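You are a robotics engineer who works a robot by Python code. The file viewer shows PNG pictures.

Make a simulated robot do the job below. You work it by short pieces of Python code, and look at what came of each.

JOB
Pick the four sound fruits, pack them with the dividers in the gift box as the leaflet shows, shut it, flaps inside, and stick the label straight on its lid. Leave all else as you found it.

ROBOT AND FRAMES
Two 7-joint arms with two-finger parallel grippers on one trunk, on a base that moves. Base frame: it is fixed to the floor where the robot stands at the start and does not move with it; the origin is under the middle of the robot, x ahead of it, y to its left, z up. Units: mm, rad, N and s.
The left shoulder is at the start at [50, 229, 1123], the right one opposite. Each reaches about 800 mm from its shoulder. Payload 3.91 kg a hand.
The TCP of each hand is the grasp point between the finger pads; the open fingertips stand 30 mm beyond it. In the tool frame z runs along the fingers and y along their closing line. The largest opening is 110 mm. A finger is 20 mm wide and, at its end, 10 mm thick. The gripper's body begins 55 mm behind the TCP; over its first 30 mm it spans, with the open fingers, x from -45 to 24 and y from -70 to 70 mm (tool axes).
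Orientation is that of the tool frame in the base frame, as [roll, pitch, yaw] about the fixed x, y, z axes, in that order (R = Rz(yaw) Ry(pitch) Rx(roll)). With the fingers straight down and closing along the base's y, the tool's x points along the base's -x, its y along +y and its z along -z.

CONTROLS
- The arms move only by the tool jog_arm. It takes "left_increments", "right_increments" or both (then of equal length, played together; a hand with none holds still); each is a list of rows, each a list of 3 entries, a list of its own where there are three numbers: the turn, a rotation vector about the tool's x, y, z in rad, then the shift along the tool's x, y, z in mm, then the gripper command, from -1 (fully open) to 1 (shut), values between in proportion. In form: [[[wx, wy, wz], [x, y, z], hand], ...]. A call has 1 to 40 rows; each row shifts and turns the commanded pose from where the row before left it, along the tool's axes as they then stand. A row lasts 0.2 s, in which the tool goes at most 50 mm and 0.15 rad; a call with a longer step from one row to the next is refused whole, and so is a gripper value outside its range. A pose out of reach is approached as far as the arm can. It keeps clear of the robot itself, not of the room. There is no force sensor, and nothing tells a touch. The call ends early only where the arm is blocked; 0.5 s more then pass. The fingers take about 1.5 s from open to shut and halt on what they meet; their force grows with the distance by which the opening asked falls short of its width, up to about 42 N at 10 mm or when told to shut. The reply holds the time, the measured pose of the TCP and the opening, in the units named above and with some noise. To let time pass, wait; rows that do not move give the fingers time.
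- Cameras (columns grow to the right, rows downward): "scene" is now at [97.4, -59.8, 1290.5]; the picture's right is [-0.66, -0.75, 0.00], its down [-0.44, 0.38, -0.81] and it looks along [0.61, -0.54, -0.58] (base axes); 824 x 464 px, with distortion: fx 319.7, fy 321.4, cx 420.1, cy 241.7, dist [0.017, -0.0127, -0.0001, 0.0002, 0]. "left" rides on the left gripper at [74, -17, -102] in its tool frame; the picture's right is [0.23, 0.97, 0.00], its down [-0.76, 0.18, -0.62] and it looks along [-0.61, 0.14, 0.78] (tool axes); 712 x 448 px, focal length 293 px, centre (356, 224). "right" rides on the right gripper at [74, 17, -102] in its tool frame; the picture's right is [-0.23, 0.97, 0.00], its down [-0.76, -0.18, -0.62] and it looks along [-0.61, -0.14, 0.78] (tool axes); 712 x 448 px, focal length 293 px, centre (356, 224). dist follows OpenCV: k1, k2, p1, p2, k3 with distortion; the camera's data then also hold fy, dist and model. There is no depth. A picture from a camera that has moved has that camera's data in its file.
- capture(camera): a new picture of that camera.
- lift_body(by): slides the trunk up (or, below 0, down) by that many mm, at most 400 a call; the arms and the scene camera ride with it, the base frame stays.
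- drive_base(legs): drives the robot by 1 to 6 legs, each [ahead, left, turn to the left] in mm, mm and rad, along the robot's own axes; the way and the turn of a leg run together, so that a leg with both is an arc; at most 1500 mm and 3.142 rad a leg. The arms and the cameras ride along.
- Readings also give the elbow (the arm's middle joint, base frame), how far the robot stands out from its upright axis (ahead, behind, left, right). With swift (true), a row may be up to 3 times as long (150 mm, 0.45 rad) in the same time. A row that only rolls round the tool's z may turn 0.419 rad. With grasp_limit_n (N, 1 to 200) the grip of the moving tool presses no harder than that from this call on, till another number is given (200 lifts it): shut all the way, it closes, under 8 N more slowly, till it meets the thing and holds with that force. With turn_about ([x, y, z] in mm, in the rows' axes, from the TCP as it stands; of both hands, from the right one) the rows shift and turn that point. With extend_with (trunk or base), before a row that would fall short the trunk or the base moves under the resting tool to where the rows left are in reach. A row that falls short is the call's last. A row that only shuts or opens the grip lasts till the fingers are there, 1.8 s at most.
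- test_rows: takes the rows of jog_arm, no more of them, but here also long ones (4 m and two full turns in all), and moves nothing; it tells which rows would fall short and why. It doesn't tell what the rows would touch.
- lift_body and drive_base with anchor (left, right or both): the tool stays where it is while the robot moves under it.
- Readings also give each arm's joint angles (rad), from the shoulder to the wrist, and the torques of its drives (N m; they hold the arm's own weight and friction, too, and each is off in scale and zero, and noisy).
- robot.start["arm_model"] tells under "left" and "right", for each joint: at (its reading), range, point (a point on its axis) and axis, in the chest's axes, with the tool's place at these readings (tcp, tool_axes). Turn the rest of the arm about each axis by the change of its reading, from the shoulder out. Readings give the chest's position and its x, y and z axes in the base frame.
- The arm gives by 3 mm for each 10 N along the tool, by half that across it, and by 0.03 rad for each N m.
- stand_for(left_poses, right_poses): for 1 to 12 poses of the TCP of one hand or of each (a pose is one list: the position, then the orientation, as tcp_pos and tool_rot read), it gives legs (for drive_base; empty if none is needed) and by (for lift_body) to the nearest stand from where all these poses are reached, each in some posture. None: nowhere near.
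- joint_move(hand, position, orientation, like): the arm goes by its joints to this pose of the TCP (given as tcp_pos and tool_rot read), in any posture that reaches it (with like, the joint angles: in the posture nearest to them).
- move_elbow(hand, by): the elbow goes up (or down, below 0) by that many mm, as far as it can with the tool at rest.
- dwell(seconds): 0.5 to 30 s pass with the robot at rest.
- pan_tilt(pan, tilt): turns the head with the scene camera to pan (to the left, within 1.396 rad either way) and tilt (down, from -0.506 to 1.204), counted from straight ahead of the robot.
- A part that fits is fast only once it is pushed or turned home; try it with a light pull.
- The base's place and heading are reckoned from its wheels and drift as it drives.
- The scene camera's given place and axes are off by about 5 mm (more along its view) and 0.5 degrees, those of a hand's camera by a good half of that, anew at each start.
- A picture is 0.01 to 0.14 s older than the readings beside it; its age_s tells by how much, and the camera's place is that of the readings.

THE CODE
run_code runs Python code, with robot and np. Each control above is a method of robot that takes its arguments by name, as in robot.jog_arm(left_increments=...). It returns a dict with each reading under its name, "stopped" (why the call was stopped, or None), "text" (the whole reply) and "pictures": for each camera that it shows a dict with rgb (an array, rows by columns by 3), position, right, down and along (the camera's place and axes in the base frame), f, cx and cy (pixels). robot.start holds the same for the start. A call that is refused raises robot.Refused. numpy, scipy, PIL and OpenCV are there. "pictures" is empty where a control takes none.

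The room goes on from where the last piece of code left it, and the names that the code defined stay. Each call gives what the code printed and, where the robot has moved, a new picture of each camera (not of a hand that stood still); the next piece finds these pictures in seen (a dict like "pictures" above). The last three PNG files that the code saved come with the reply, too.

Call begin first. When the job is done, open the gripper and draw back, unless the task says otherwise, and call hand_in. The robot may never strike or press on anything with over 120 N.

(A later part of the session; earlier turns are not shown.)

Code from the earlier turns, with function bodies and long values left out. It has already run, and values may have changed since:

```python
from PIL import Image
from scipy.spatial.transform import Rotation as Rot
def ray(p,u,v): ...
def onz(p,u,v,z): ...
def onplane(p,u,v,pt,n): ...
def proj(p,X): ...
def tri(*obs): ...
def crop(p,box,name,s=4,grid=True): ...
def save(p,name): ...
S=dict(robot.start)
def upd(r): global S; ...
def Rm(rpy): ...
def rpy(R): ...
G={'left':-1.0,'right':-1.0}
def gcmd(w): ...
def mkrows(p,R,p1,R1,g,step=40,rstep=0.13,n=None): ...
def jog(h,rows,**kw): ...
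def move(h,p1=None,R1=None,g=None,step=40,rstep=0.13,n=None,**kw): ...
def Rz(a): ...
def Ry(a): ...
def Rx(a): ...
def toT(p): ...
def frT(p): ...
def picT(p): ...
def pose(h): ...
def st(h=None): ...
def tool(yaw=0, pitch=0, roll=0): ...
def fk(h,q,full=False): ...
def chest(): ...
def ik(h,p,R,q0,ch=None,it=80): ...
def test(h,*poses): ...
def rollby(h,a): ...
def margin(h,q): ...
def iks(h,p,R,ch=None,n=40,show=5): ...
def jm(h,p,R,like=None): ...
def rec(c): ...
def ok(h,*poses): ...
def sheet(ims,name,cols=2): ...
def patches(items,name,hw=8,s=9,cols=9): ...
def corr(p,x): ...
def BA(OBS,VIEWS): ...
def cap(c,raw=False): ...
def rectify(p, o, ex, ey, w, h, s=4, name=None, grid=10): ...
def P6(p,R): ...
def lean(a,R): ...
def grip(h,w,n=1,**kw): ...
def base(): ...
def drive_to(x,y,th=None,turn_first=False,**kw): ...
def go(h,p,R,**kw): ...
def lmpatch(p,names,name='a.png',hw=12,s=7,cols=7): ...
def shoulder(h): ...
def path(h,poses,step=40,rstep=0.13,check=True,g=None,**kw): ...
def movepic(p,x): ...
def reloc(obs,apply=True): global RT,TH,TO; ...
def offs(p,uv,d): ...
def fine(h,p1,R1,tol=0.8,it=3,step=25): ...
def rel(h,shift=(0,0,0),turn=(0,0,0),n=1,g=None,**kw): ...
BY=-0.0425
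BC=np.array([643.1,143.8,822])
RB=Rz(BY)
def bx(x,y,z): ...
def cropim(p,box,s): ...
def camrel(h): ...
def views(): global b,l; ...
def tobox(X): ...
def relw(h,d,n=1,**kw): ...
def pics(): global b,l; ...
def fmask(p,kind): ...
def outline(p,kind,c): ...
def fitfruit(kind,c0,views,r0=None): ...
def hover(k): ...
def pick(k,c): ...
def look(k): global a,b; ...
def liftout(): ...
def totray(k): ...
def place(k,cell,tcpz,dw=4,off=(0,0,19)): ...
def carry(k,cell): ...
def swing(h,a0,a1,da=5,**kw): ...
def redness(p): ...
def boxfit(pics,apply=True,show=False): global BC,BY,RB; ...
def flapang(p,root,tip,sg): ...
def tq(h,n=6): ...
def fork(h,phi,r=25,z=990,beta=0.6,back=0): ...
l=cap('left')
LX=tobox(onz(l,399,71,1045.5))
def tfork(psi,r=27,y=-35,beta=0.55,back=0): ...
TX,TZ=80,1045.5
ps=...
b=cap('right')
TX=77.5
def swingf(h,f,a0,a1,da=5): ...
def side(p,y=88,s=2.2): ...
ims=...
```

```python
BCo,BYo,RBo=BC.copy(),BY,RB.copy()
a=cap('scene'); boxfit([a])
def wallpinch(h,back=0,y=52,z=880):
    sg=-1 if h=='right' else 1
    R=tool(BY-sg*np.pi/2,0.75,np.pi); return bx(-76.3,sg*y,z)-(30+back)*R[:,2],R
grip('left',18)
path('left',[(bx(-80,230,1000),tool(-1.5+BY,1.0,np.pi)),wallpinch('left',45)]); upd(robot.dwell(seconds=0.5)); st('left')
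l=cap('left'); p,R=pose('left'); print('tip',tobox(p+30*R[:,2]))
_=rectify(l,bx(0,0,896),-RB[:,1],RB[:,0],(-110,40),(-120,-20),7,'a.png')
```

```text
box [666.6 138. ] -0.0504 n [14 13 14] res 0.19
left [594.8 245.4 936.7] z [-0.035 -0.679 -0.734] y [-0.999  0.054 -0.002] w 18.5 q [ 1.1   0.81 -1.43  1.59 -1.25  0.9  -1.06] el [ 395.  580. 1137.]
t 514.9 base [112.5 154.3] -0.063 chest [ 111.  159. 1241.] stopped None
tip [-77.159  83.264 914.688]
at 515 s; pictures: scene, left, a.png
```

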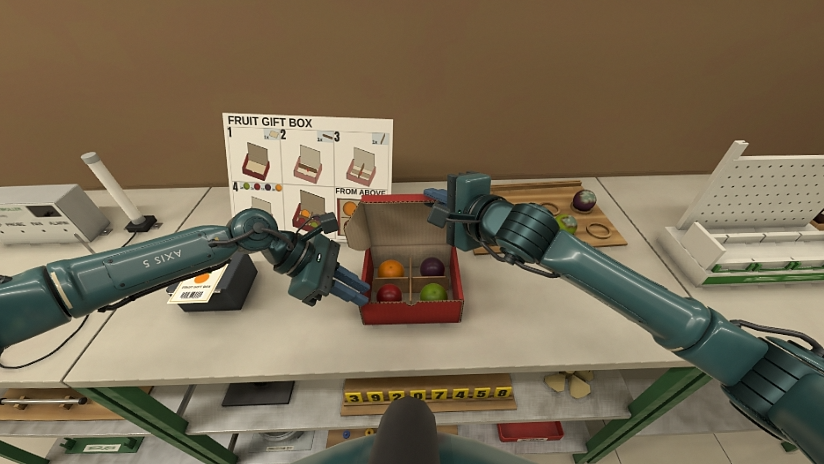

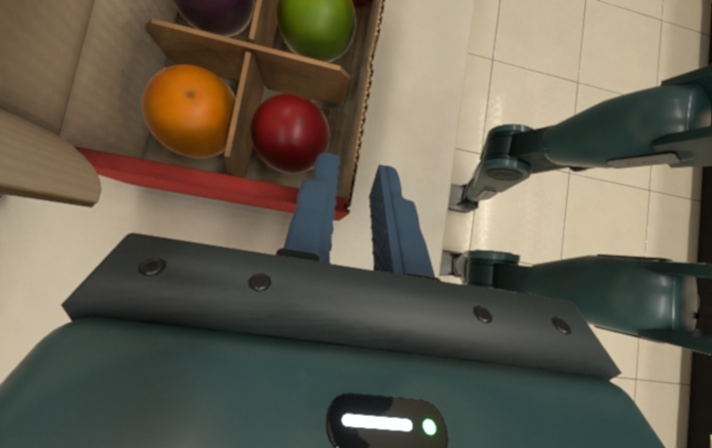

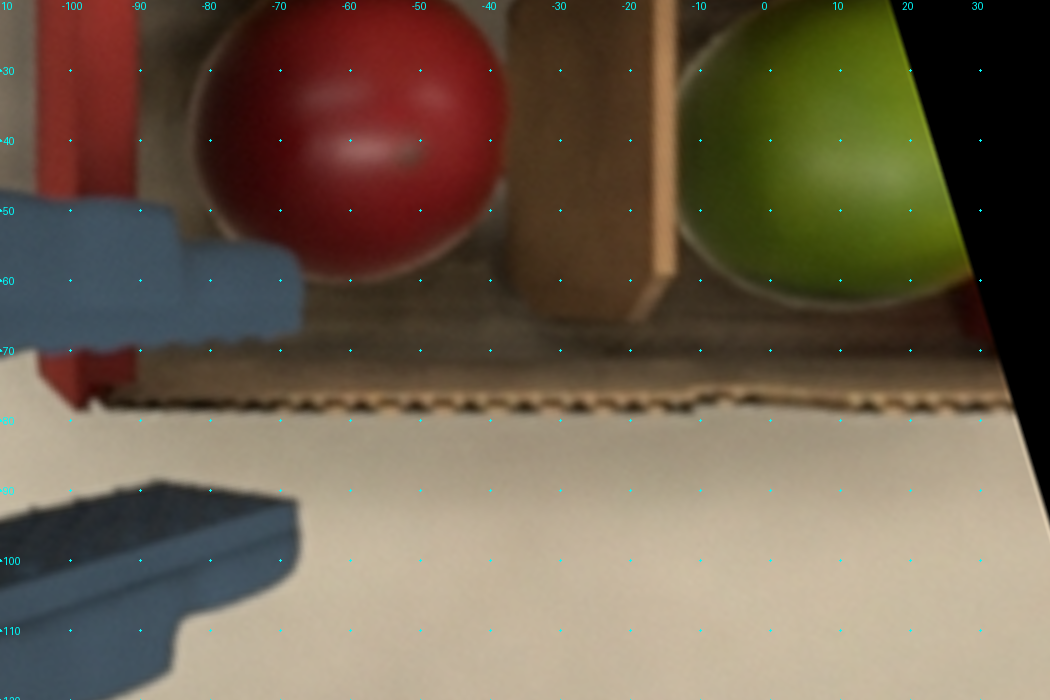

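```python
rel('left',(0,0,45),n=5); grip('left',7); print(grip('left',0,grasp_limit_n=20)); upd(robot.dwell(seconds=0.5))
relw('left',(-22,0,0),n=6); upd(robot.dwell(seconds=0.5)); st('left')
BCn,BYn=BC-RB@[22,0,0],BY
BC,BY,RB=BCo,BYo,RBo
swingf('right',tfork,70,88); i0=cap('right')['rgb']
swingf('right',tfork,88,104); b=cap('right'); a=cap('scene')
BC,BY=BCn,BYn; RB=Rz(BY); boxfit([a]); sheet([i0,b['rgb']],'a.png')
```

```text
2.8
left [572.4 216.2 901.9] z [-0.026 -0.68  -0.733] y [-0.999  0.045 -0.006] w 2.6 q [ 1.05  0.76 -1.48  1.62 -1.35  0.79 -0.99] el [ 394.  571. 1123.]
t 520.1 base [112.5 154.3] -0.063 chest [ 111.  159. 1241.] stopped None
right 88 err [-0.6  1.6 -1. ] [ 0.003 -0.008 -0.008] tq [8.89, 0.32, 2.9, 4.4, -0.01, -0.44, 0.06]
right 104 err [ 0.8  1.2 -0.6] [ 0.004 -0.002 -0.006] tq [8.96, -0.08, 2.74, 4.98, 0.03, -0.63, 0.01]
box [647.8 139.2] -0.0436 n [14 10  5] res 0.23
at 524 s; pictures: scene, right, left, a.png
```

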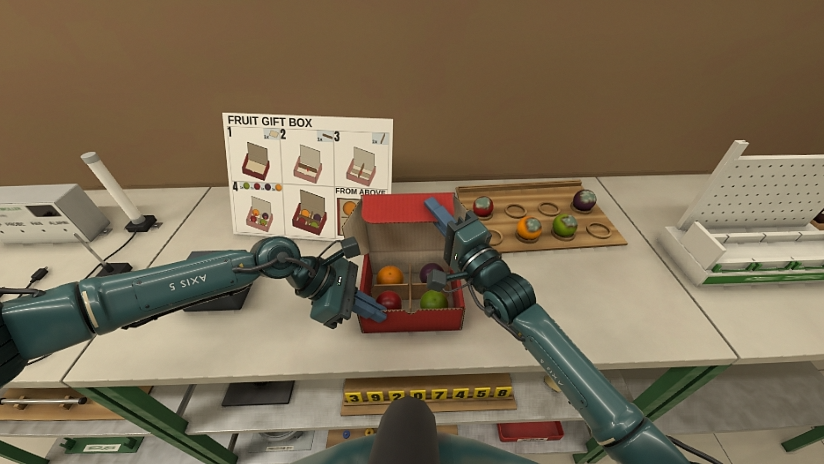

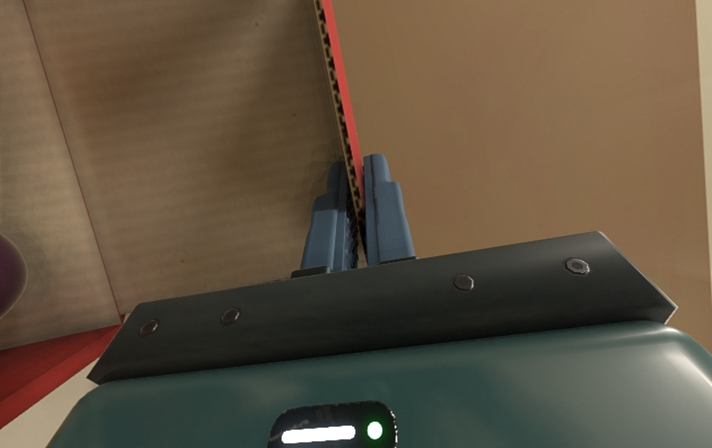

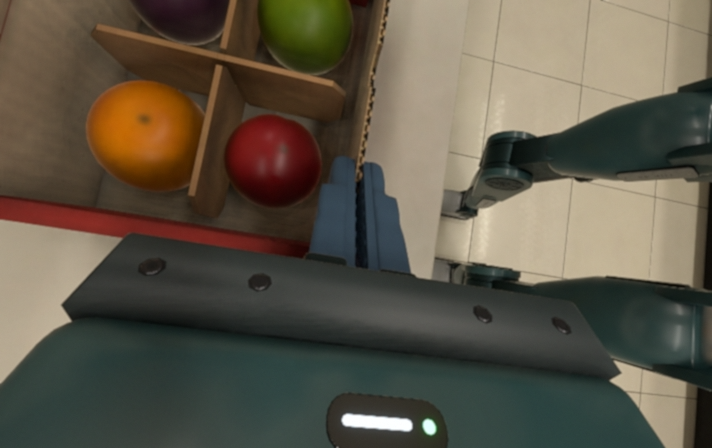

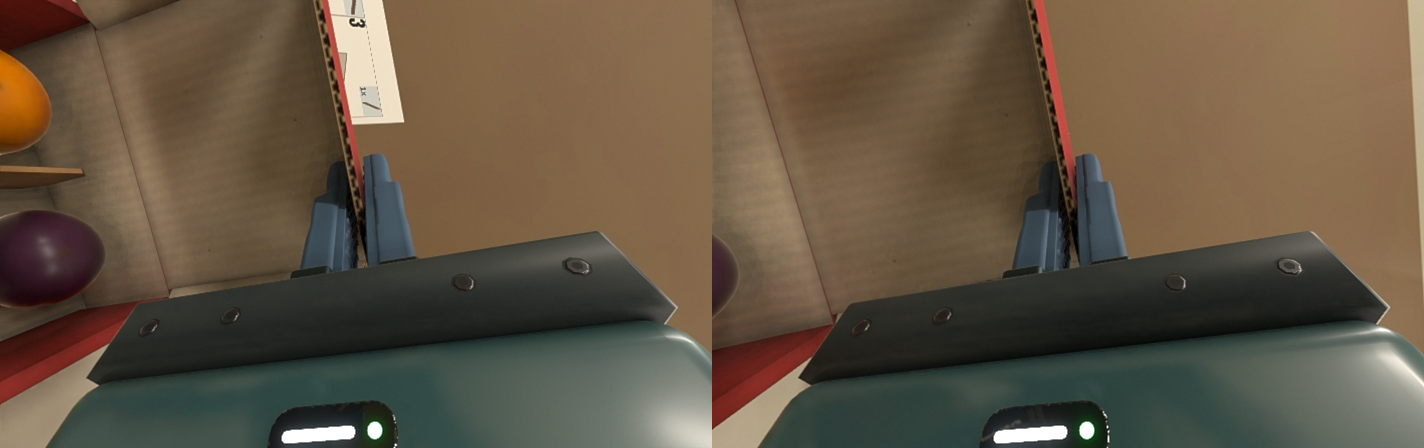

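```python
grip('right',14)
BCs,BYs=BC.copy(),BY; BC,BY,RB=BCo,BYo,RBo
swingf('right',tfork,104,72); BC,BY=BCs,BYs; RB=Rz(BY)
grip('right',34); i0=cap('right')['rgb']
rel('right',(0,0,-70),n=4)
go('right',bx(-60,-230,1090),tool(1.1+BY,1.35,np.pi)); 
grip('right',110)
go('right',bx(0,-280,1030),tool(1.45+BY,1.55,np.pi)); upd(robot.dwell(seconds=0.5)); st('right')
b=cap('right'); a=cap('scene'); boxfit([a])
def sideR(p,y=-85,s=3.5,w=(-160,140),h=(815,1090)): return rectify(p,bx(0,y,0),RB[:,0],[0,0,1],w,h,s,grid=10)
Image.fromarray(sideR(b)).save('a.png')
```

```text
right 72 err [0.3 1.1 0.1] [ 0.005 -0.005 -0.005] tq [9.93, -1.36, 1.06, 5.45, 0.21, -1.0, -0.01]
right [ 636.4 -138.7 1029.2] z [ 0.164  0.986 -0.016] y [ 0.986 -0.164  0.004] w 109.5 q [ 0.67  0.36  0.19  0.93 -1.41  1.83 -1.49] el [ 331. -198. 1026.]
t 534.0 base [112.5 154.3] -0.063 chest [ 112.  160. 1241.] stopped None
box [647.6 138.7] -0.0499 n [14 10 14] res 0.28
at 534 s; pictures: scene, right, a.png
```

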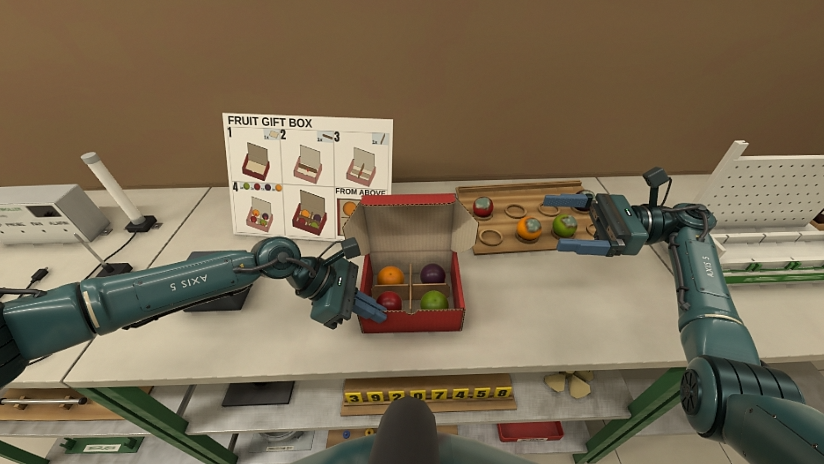

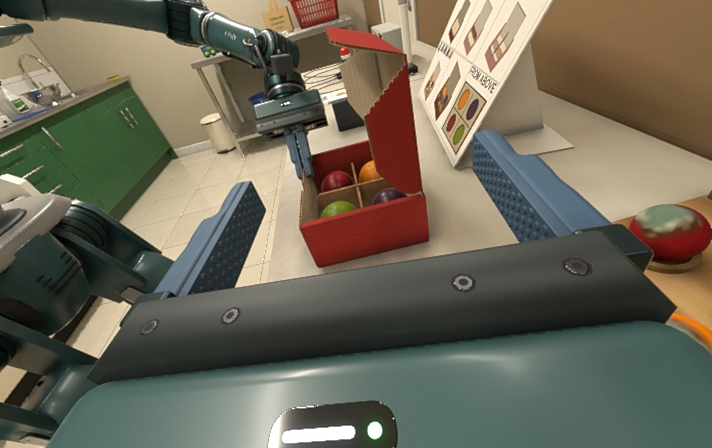

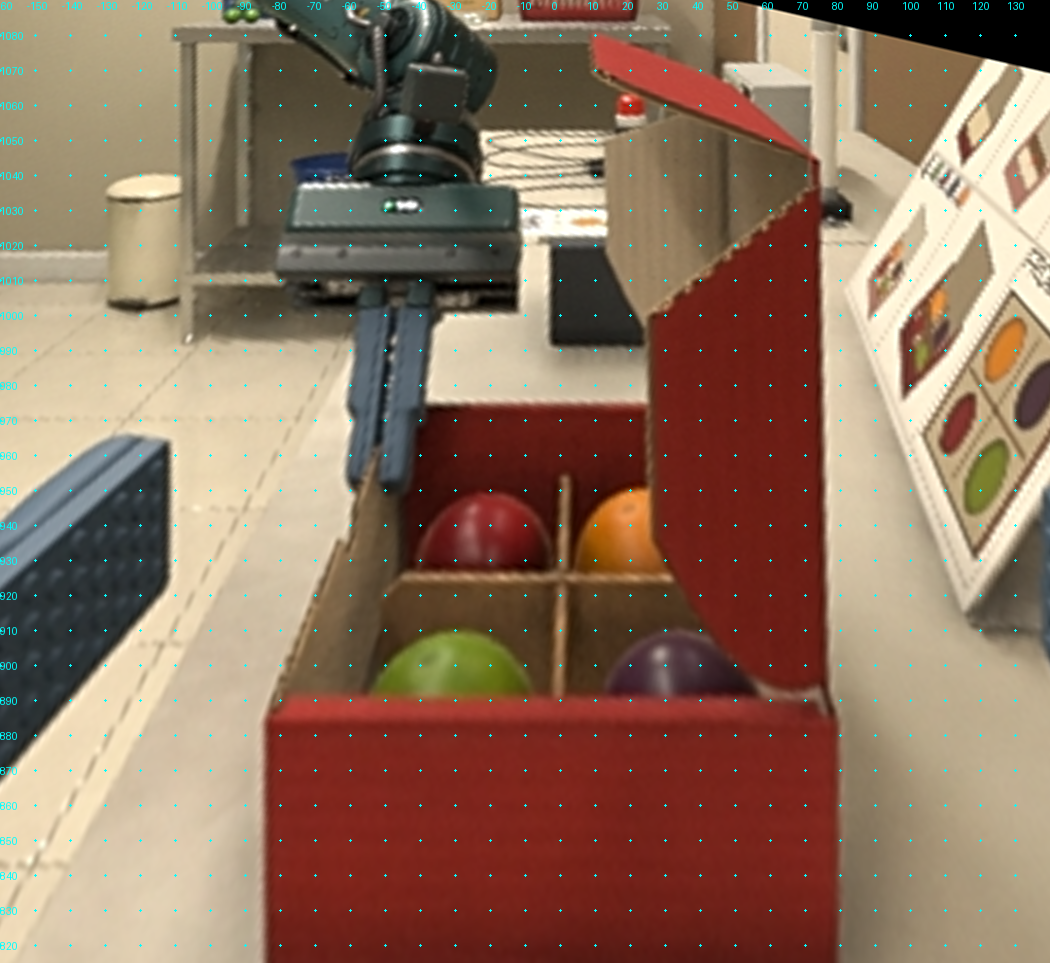

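```python
grip('left',16); rel('left',(0,0,-55),n=4)
BETA=0.35
def push(h,theta,phi,r=40,s=112,gap=0):
    # tool pose whose upper fingertip edge is on the flap's outer face; gap>0 stands off, <0 presses
    sg=-1 if h=='right' else 1
    rr=r*np.sin(phi); y=sg*(89+r*np.cos(phi)+gap)
    x=76-s*np.sin(theta)-rr*np.cos(theta); z=896+s*np.cos(theta)-rr*np.sin(theta)
    R=tool(BY-sg*np.pi/2,np.pi/2-BETA,np.pi)
    return bx(x,y,z)-R@[9,0,30],R
go('left',bx(-40,230,1000),tool(-np.pi/2+BY,1.1,np.pi))
grip('left',0); grip('right',0)
r=upd(robot.move_elbow(hand='right',by=120))
a=cap('scene'); boxfit([a])
go('left',*push('left',0,np.radians(55),gap=35)); go('right',*push('right',0,np.radians(55),gap=35)); upd(robot.dwell(seconds=0.5)); st()
for h in('left','right'): print(h,ok(h,*[push(h,np.radians(t),np.radians(92)) for t in (0,15,30,45,60)]))
a=cap('scene'); boxfit([a]); crop(a,(300,170,520,345),'a.png',5)
```

```text
box [647.6 138.6] -0.0505 n [14 14 14] res 0.22
left [ 699.4  315.3 1008.5] z [-0.046 -0.936 -0.348] y [-0.999  0.047  0.006] w 0.0 q [ 1.09  0.66 -1.15  0.88 -0.69  1.34 -1.65] el [ 416.  542. 1130.]
right [ 683.4  -40.4 1009.6] z [ 0.046  0.939 -0.342] y [ 0.999 -0.049  0.002] w 0.0 q [ 1.27  0.61 -1.57  0.85 -0.36  1.26 -1.78] el [ 386. -251. 1160.]
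t 549.4 base [112.5 154.3] -0.063 chest [ 112.  160. 1239.] stopped None
left True
right True
box [647.3 138.8] -0.0496 n [14 14 14] res 0.2
at 549 s; pictures: scene, right, left, a.png
```

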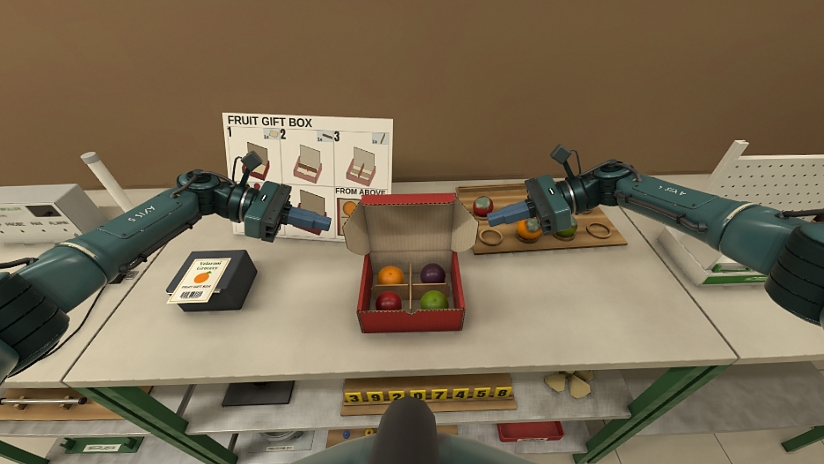

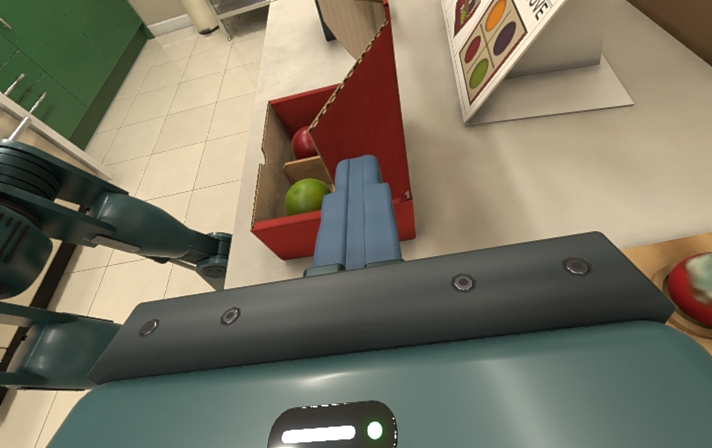

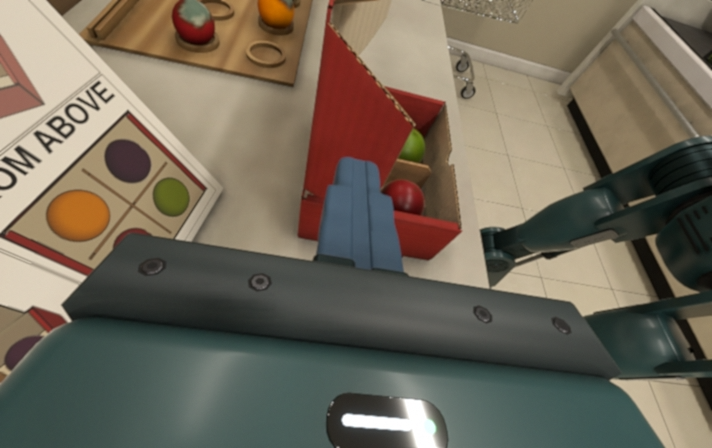

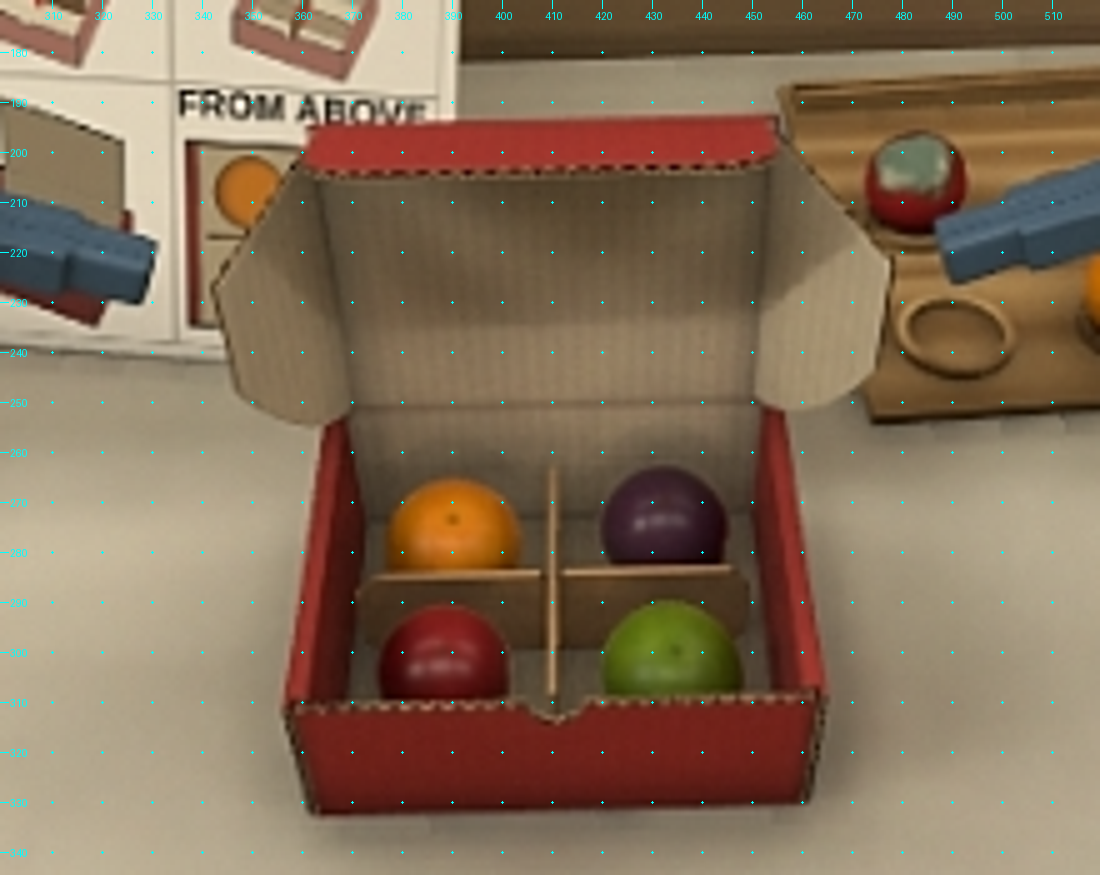

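```python
def both(seq,start=None,step=8):
    cur={h:(pose(h) if start is None else start[h]) for h in('left','right')}; rows={'left':[],'right':[]}
    for e in seq:
        n=int(max(1,max(max(np.ceil(np.linalg.norm(e[h][0]-cur[h][0])/step),np.ceil(np.linalg.norm(Rot.from_matrix(cur[h][1].T@e[h][1]).as_rotvec())/0.12)) for h in cur)))
        for h in cur: rows[h]+=mkrows(*cur[h],*e[h],G[h],n=n); cur[h]=e[h]
    assert len(rows['left'])<=40
    t=robot.test_rows(left_increments=rows['left'],right_increments=rows['right'])
    if 'every row is in reach' not in t['text']: raise RuntimeError(t['text'])
    r=upd(robot.jog_arm(left_increments=rows['left'],right_increments=rows['right']))
    if r['stopped']: print('STOPPED',r['stopped'])
    upd(robot.dwell(seconds=0.5))
    for h in cur: p,R=pose(h); print(h,'err',(RB.T@(p-cur[h][0])).round(1),'tq',S[h+'_joint torques'])
    return cur
def PP(theta,phi,gap): return {h:push(h,np.radians(theta),np.radians(phi),gap=gap) for h in('left','right')}
BC=BC-[1.0,-0.7,0]
cur=both([PP(1,55,8),PP(1,65,3),PP(1,75,0),PP(1,85,-1),PP(1,92,-2)],step=6)
a=cap('scene'); boxfit([a],apply=False); crop(a,(320,180,500,345),'a.png',6)
l=cap('left'); b=cap('right'); sheet([l['rgb'][:260],b['rgb'][:260]],'b.png')
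```

```text
left err [ 1.4 -1.9  0.6] tq [13.65, 0.36, 4.74, 3.95, 1.43, 0.37, 0.25]
right err [-1.6 -1.3  1.4] tq [15.85, 0.02, 7.01, 0.87, 0.96, 0.02, 0.01]
box [647.2 138.6] -0.0496 n [14 14 14] res 0.23
at 553 s; pictures: scene, right, left, a.png, b.png
```

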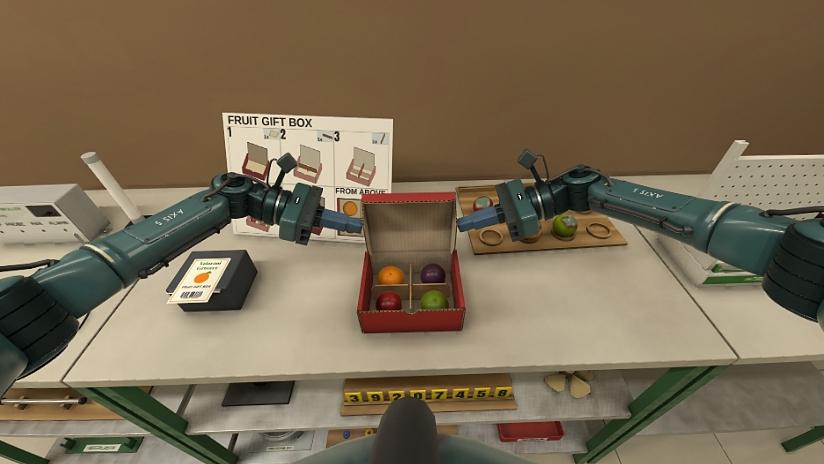

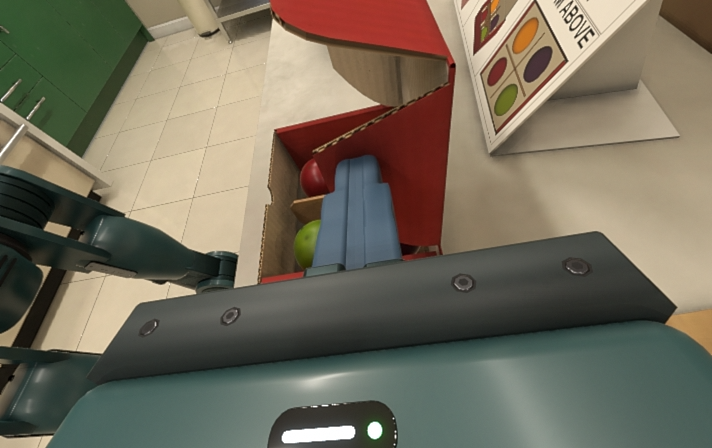

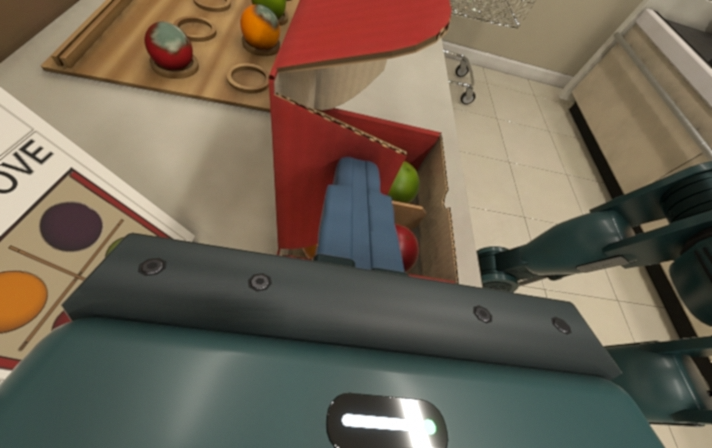

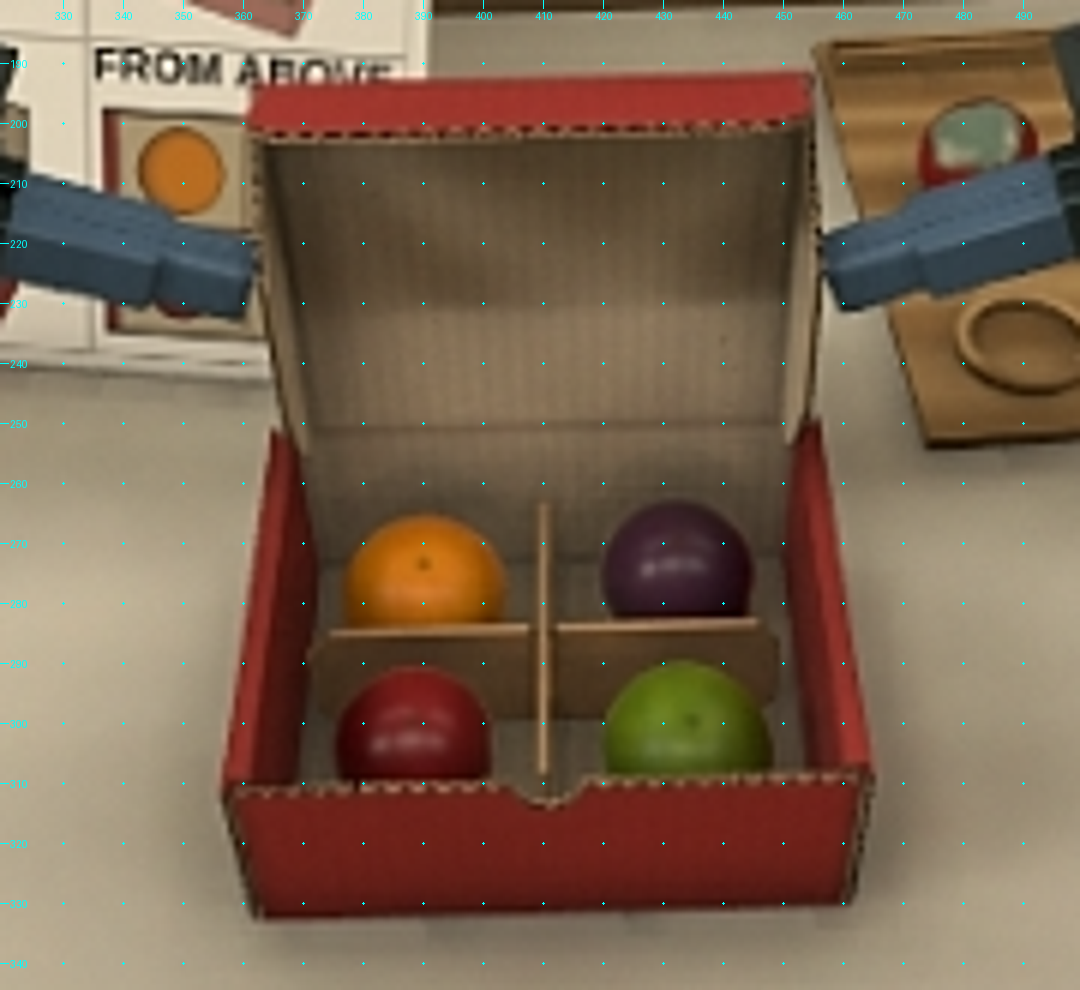

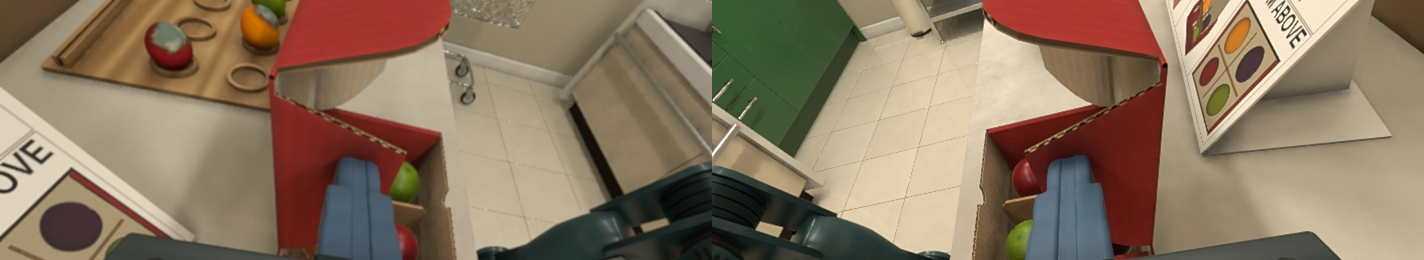

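```python
def chk():
    global a,l,b
    a=cap('scene'); boxfit([a],apply=False); l=cap('left'); b=cap('right')
    return [cropim(a,(320,190,498,340),4),np.vstack([l['rgb'][:300],b['rgb'][:300]])]
ims=[]
cur=both([PP(t,92,-2) for t in (4,7,10,13)],start=cur); ims+=chk()
cur=both([PP(t,92,-2) for t in (16,19,22,25)],start=cur); ims+=chk()
sheet(ims,'a.png')
```

```text
left err [ 2.2 -1.9  1.8] tq [13.11, 0.56, 4.4, 2.86, 0.95, 0.03, 0.3]
right err [-0.2 -1.6  1.9] tq [14.2, 0.28, 6.37, 1.5, 0.69, 0.32, 0.0]
box [646.9 138.6] -0.0477 n [14 14 13] res 0.14
left err [ 2.2 -0.7  3.3] tq [12.7, 0.92, 4.75, 3.53, 1.16, 0.46, 0.26]
right err [-0.9 -2.1 -0.1] tq [14.04, 0.71, 6.81, 1.52, 0.71, 0.2, 0.04]
box [646.8 138.5] -0.0472 n [14 11 11] res 0.19
at 556 s; pictures: scene, right, left, a.png
```

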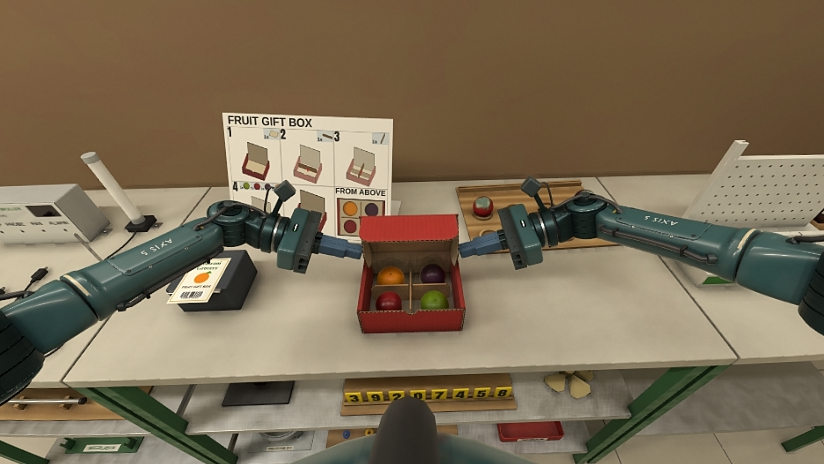

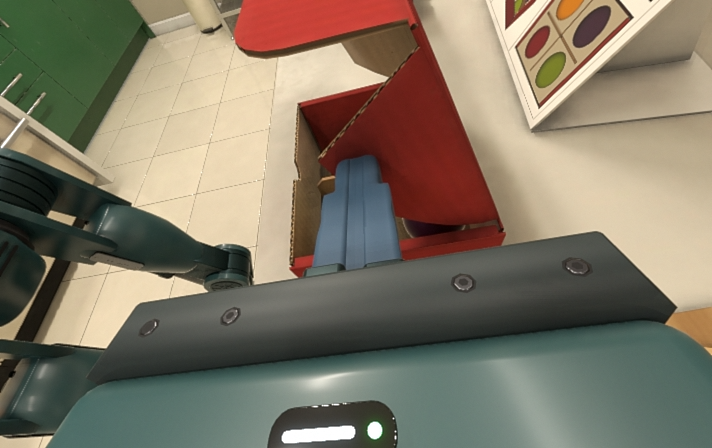

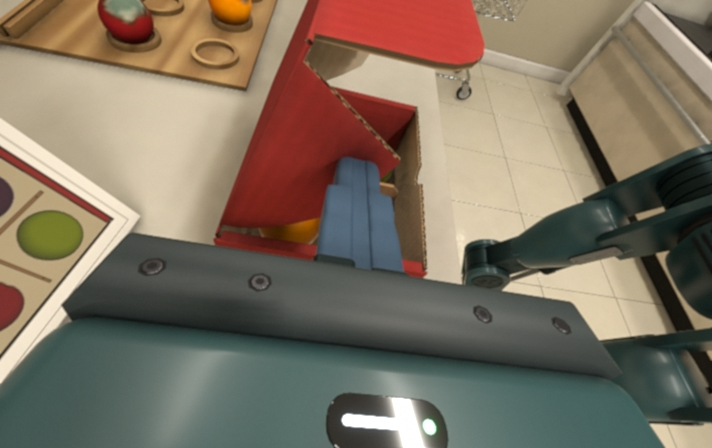

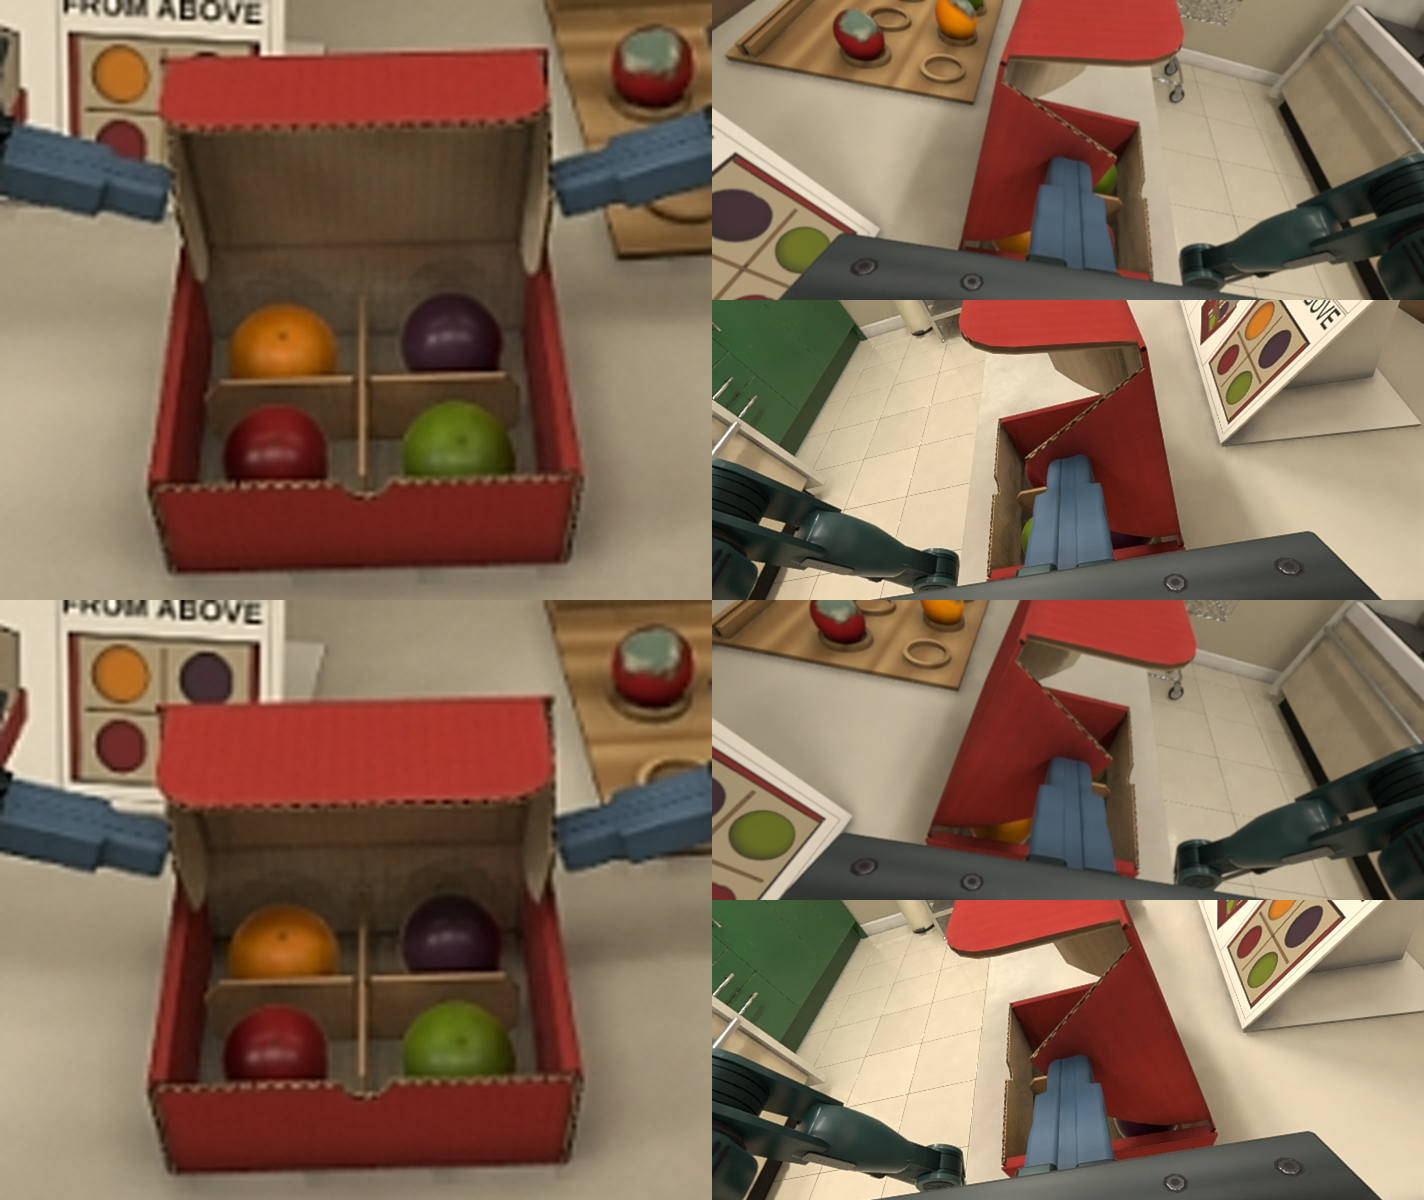

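```python
ims=[]
cur=both([PP(t,92,-2) for t in (28,31,34,37,40,43)],start=cur); ims+=chk()
cur=both([PP(t,92,-2) for t in (46,49,52,55,58)],start=cur); ims+=chk()
sheet(ims,'a.png')
Image.fromarray(sideR(b,-88,4,(-150,110),(870,1040))).save('b.png')
```

```text
left err [-0.6 -1.3  1.5] tq [12.07, 1.94, 4.92, 3.19, 1.09, 0.23, 0.3]
right err [-1.  -1.7  0.9] tq [12.98, 1.25, 6.34, 1.76, 0.64, 0.33, 0.04]
box [647.1 138.4] -0.0462 n [14 10 10] res 0.18
left err [ 1.7 -2.2  1.3] tq [11.92, 3.12, 4.9, 3.45, 1.12, 0.29, 0.29]
right err [-1.7 -1.6  0.2] tq [13.41, 2.46, 6.55, 1.93, 0.69, 0.39, 0.05]
box [646.9 138.4] -0.0484 n [14  9  9] res 0.16
at 560 s; pictures: scene, right, left, a.png, b.png
```

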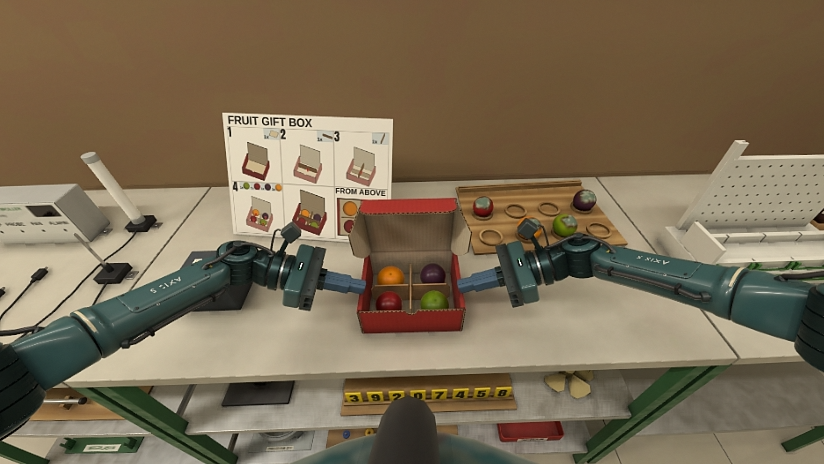

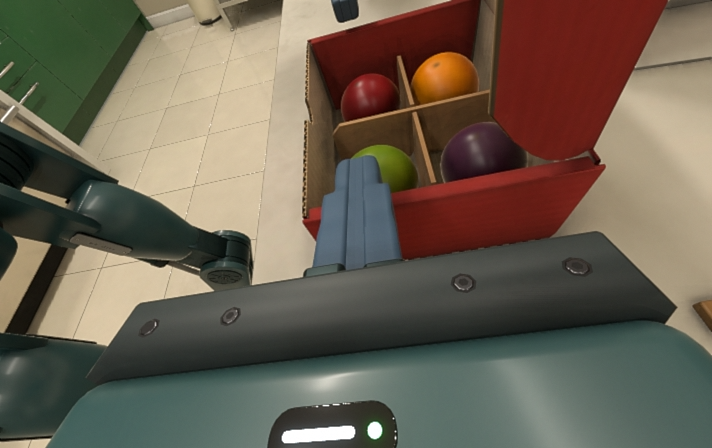

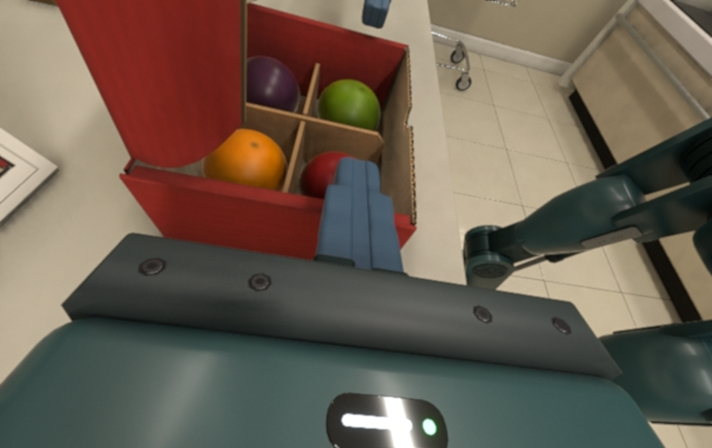

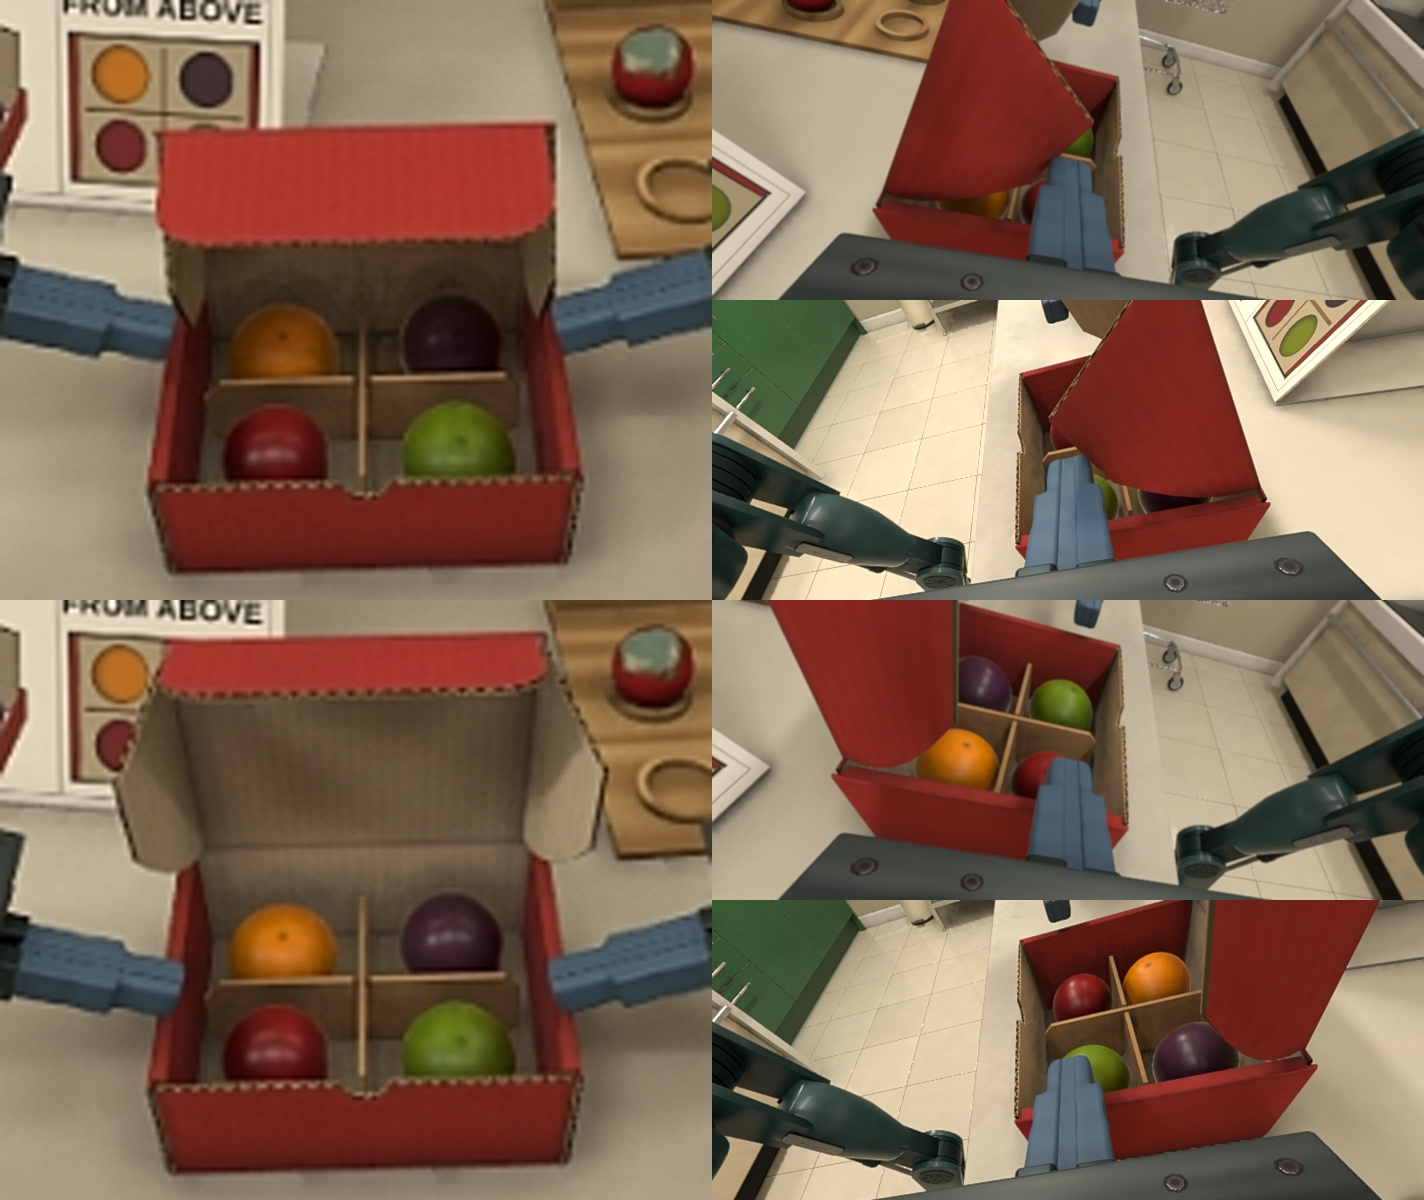

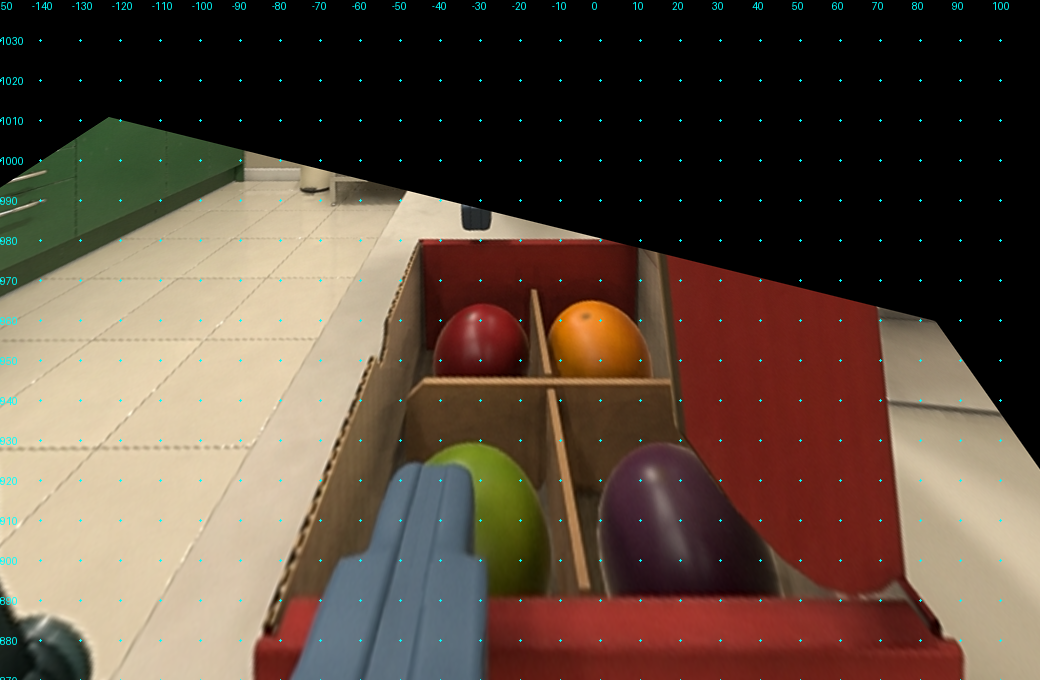

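```python
cur=both([PP(58,92,60),PP(30,92,75),PP(3,92,75)],start=cur,step=25)
a=cap('scene'); boxfit([a]); BC=BC-[1.0,-0.7,0]; l=cap('left'); b=cap('right')
sheet([sideR(b,-88,3.5,(-60,130),(880,1090)),rectify(l,bx(0,88,0),RB[:,0],[0,0,1],(-60,130),(880,1090),3.5)],'a.png')
crop(a,(330,180,490,345),'b.png',6)
```

```text
left err [ 1.1 -0.5 -0.1] tq [13.24, 2.96, 4.49, 2.67, 1.27, 0.21, 0.29]
right err [-1.4  0.6  1.9] tq [14.56, 2.52, 6.18, 0.96, 0.85, 0.28, 0.02]
box [647.1 138.6] -0.0467 n [14 13 13] res 0.2
at 563 s; pictures: scene, right, left, a.png, b.png
```

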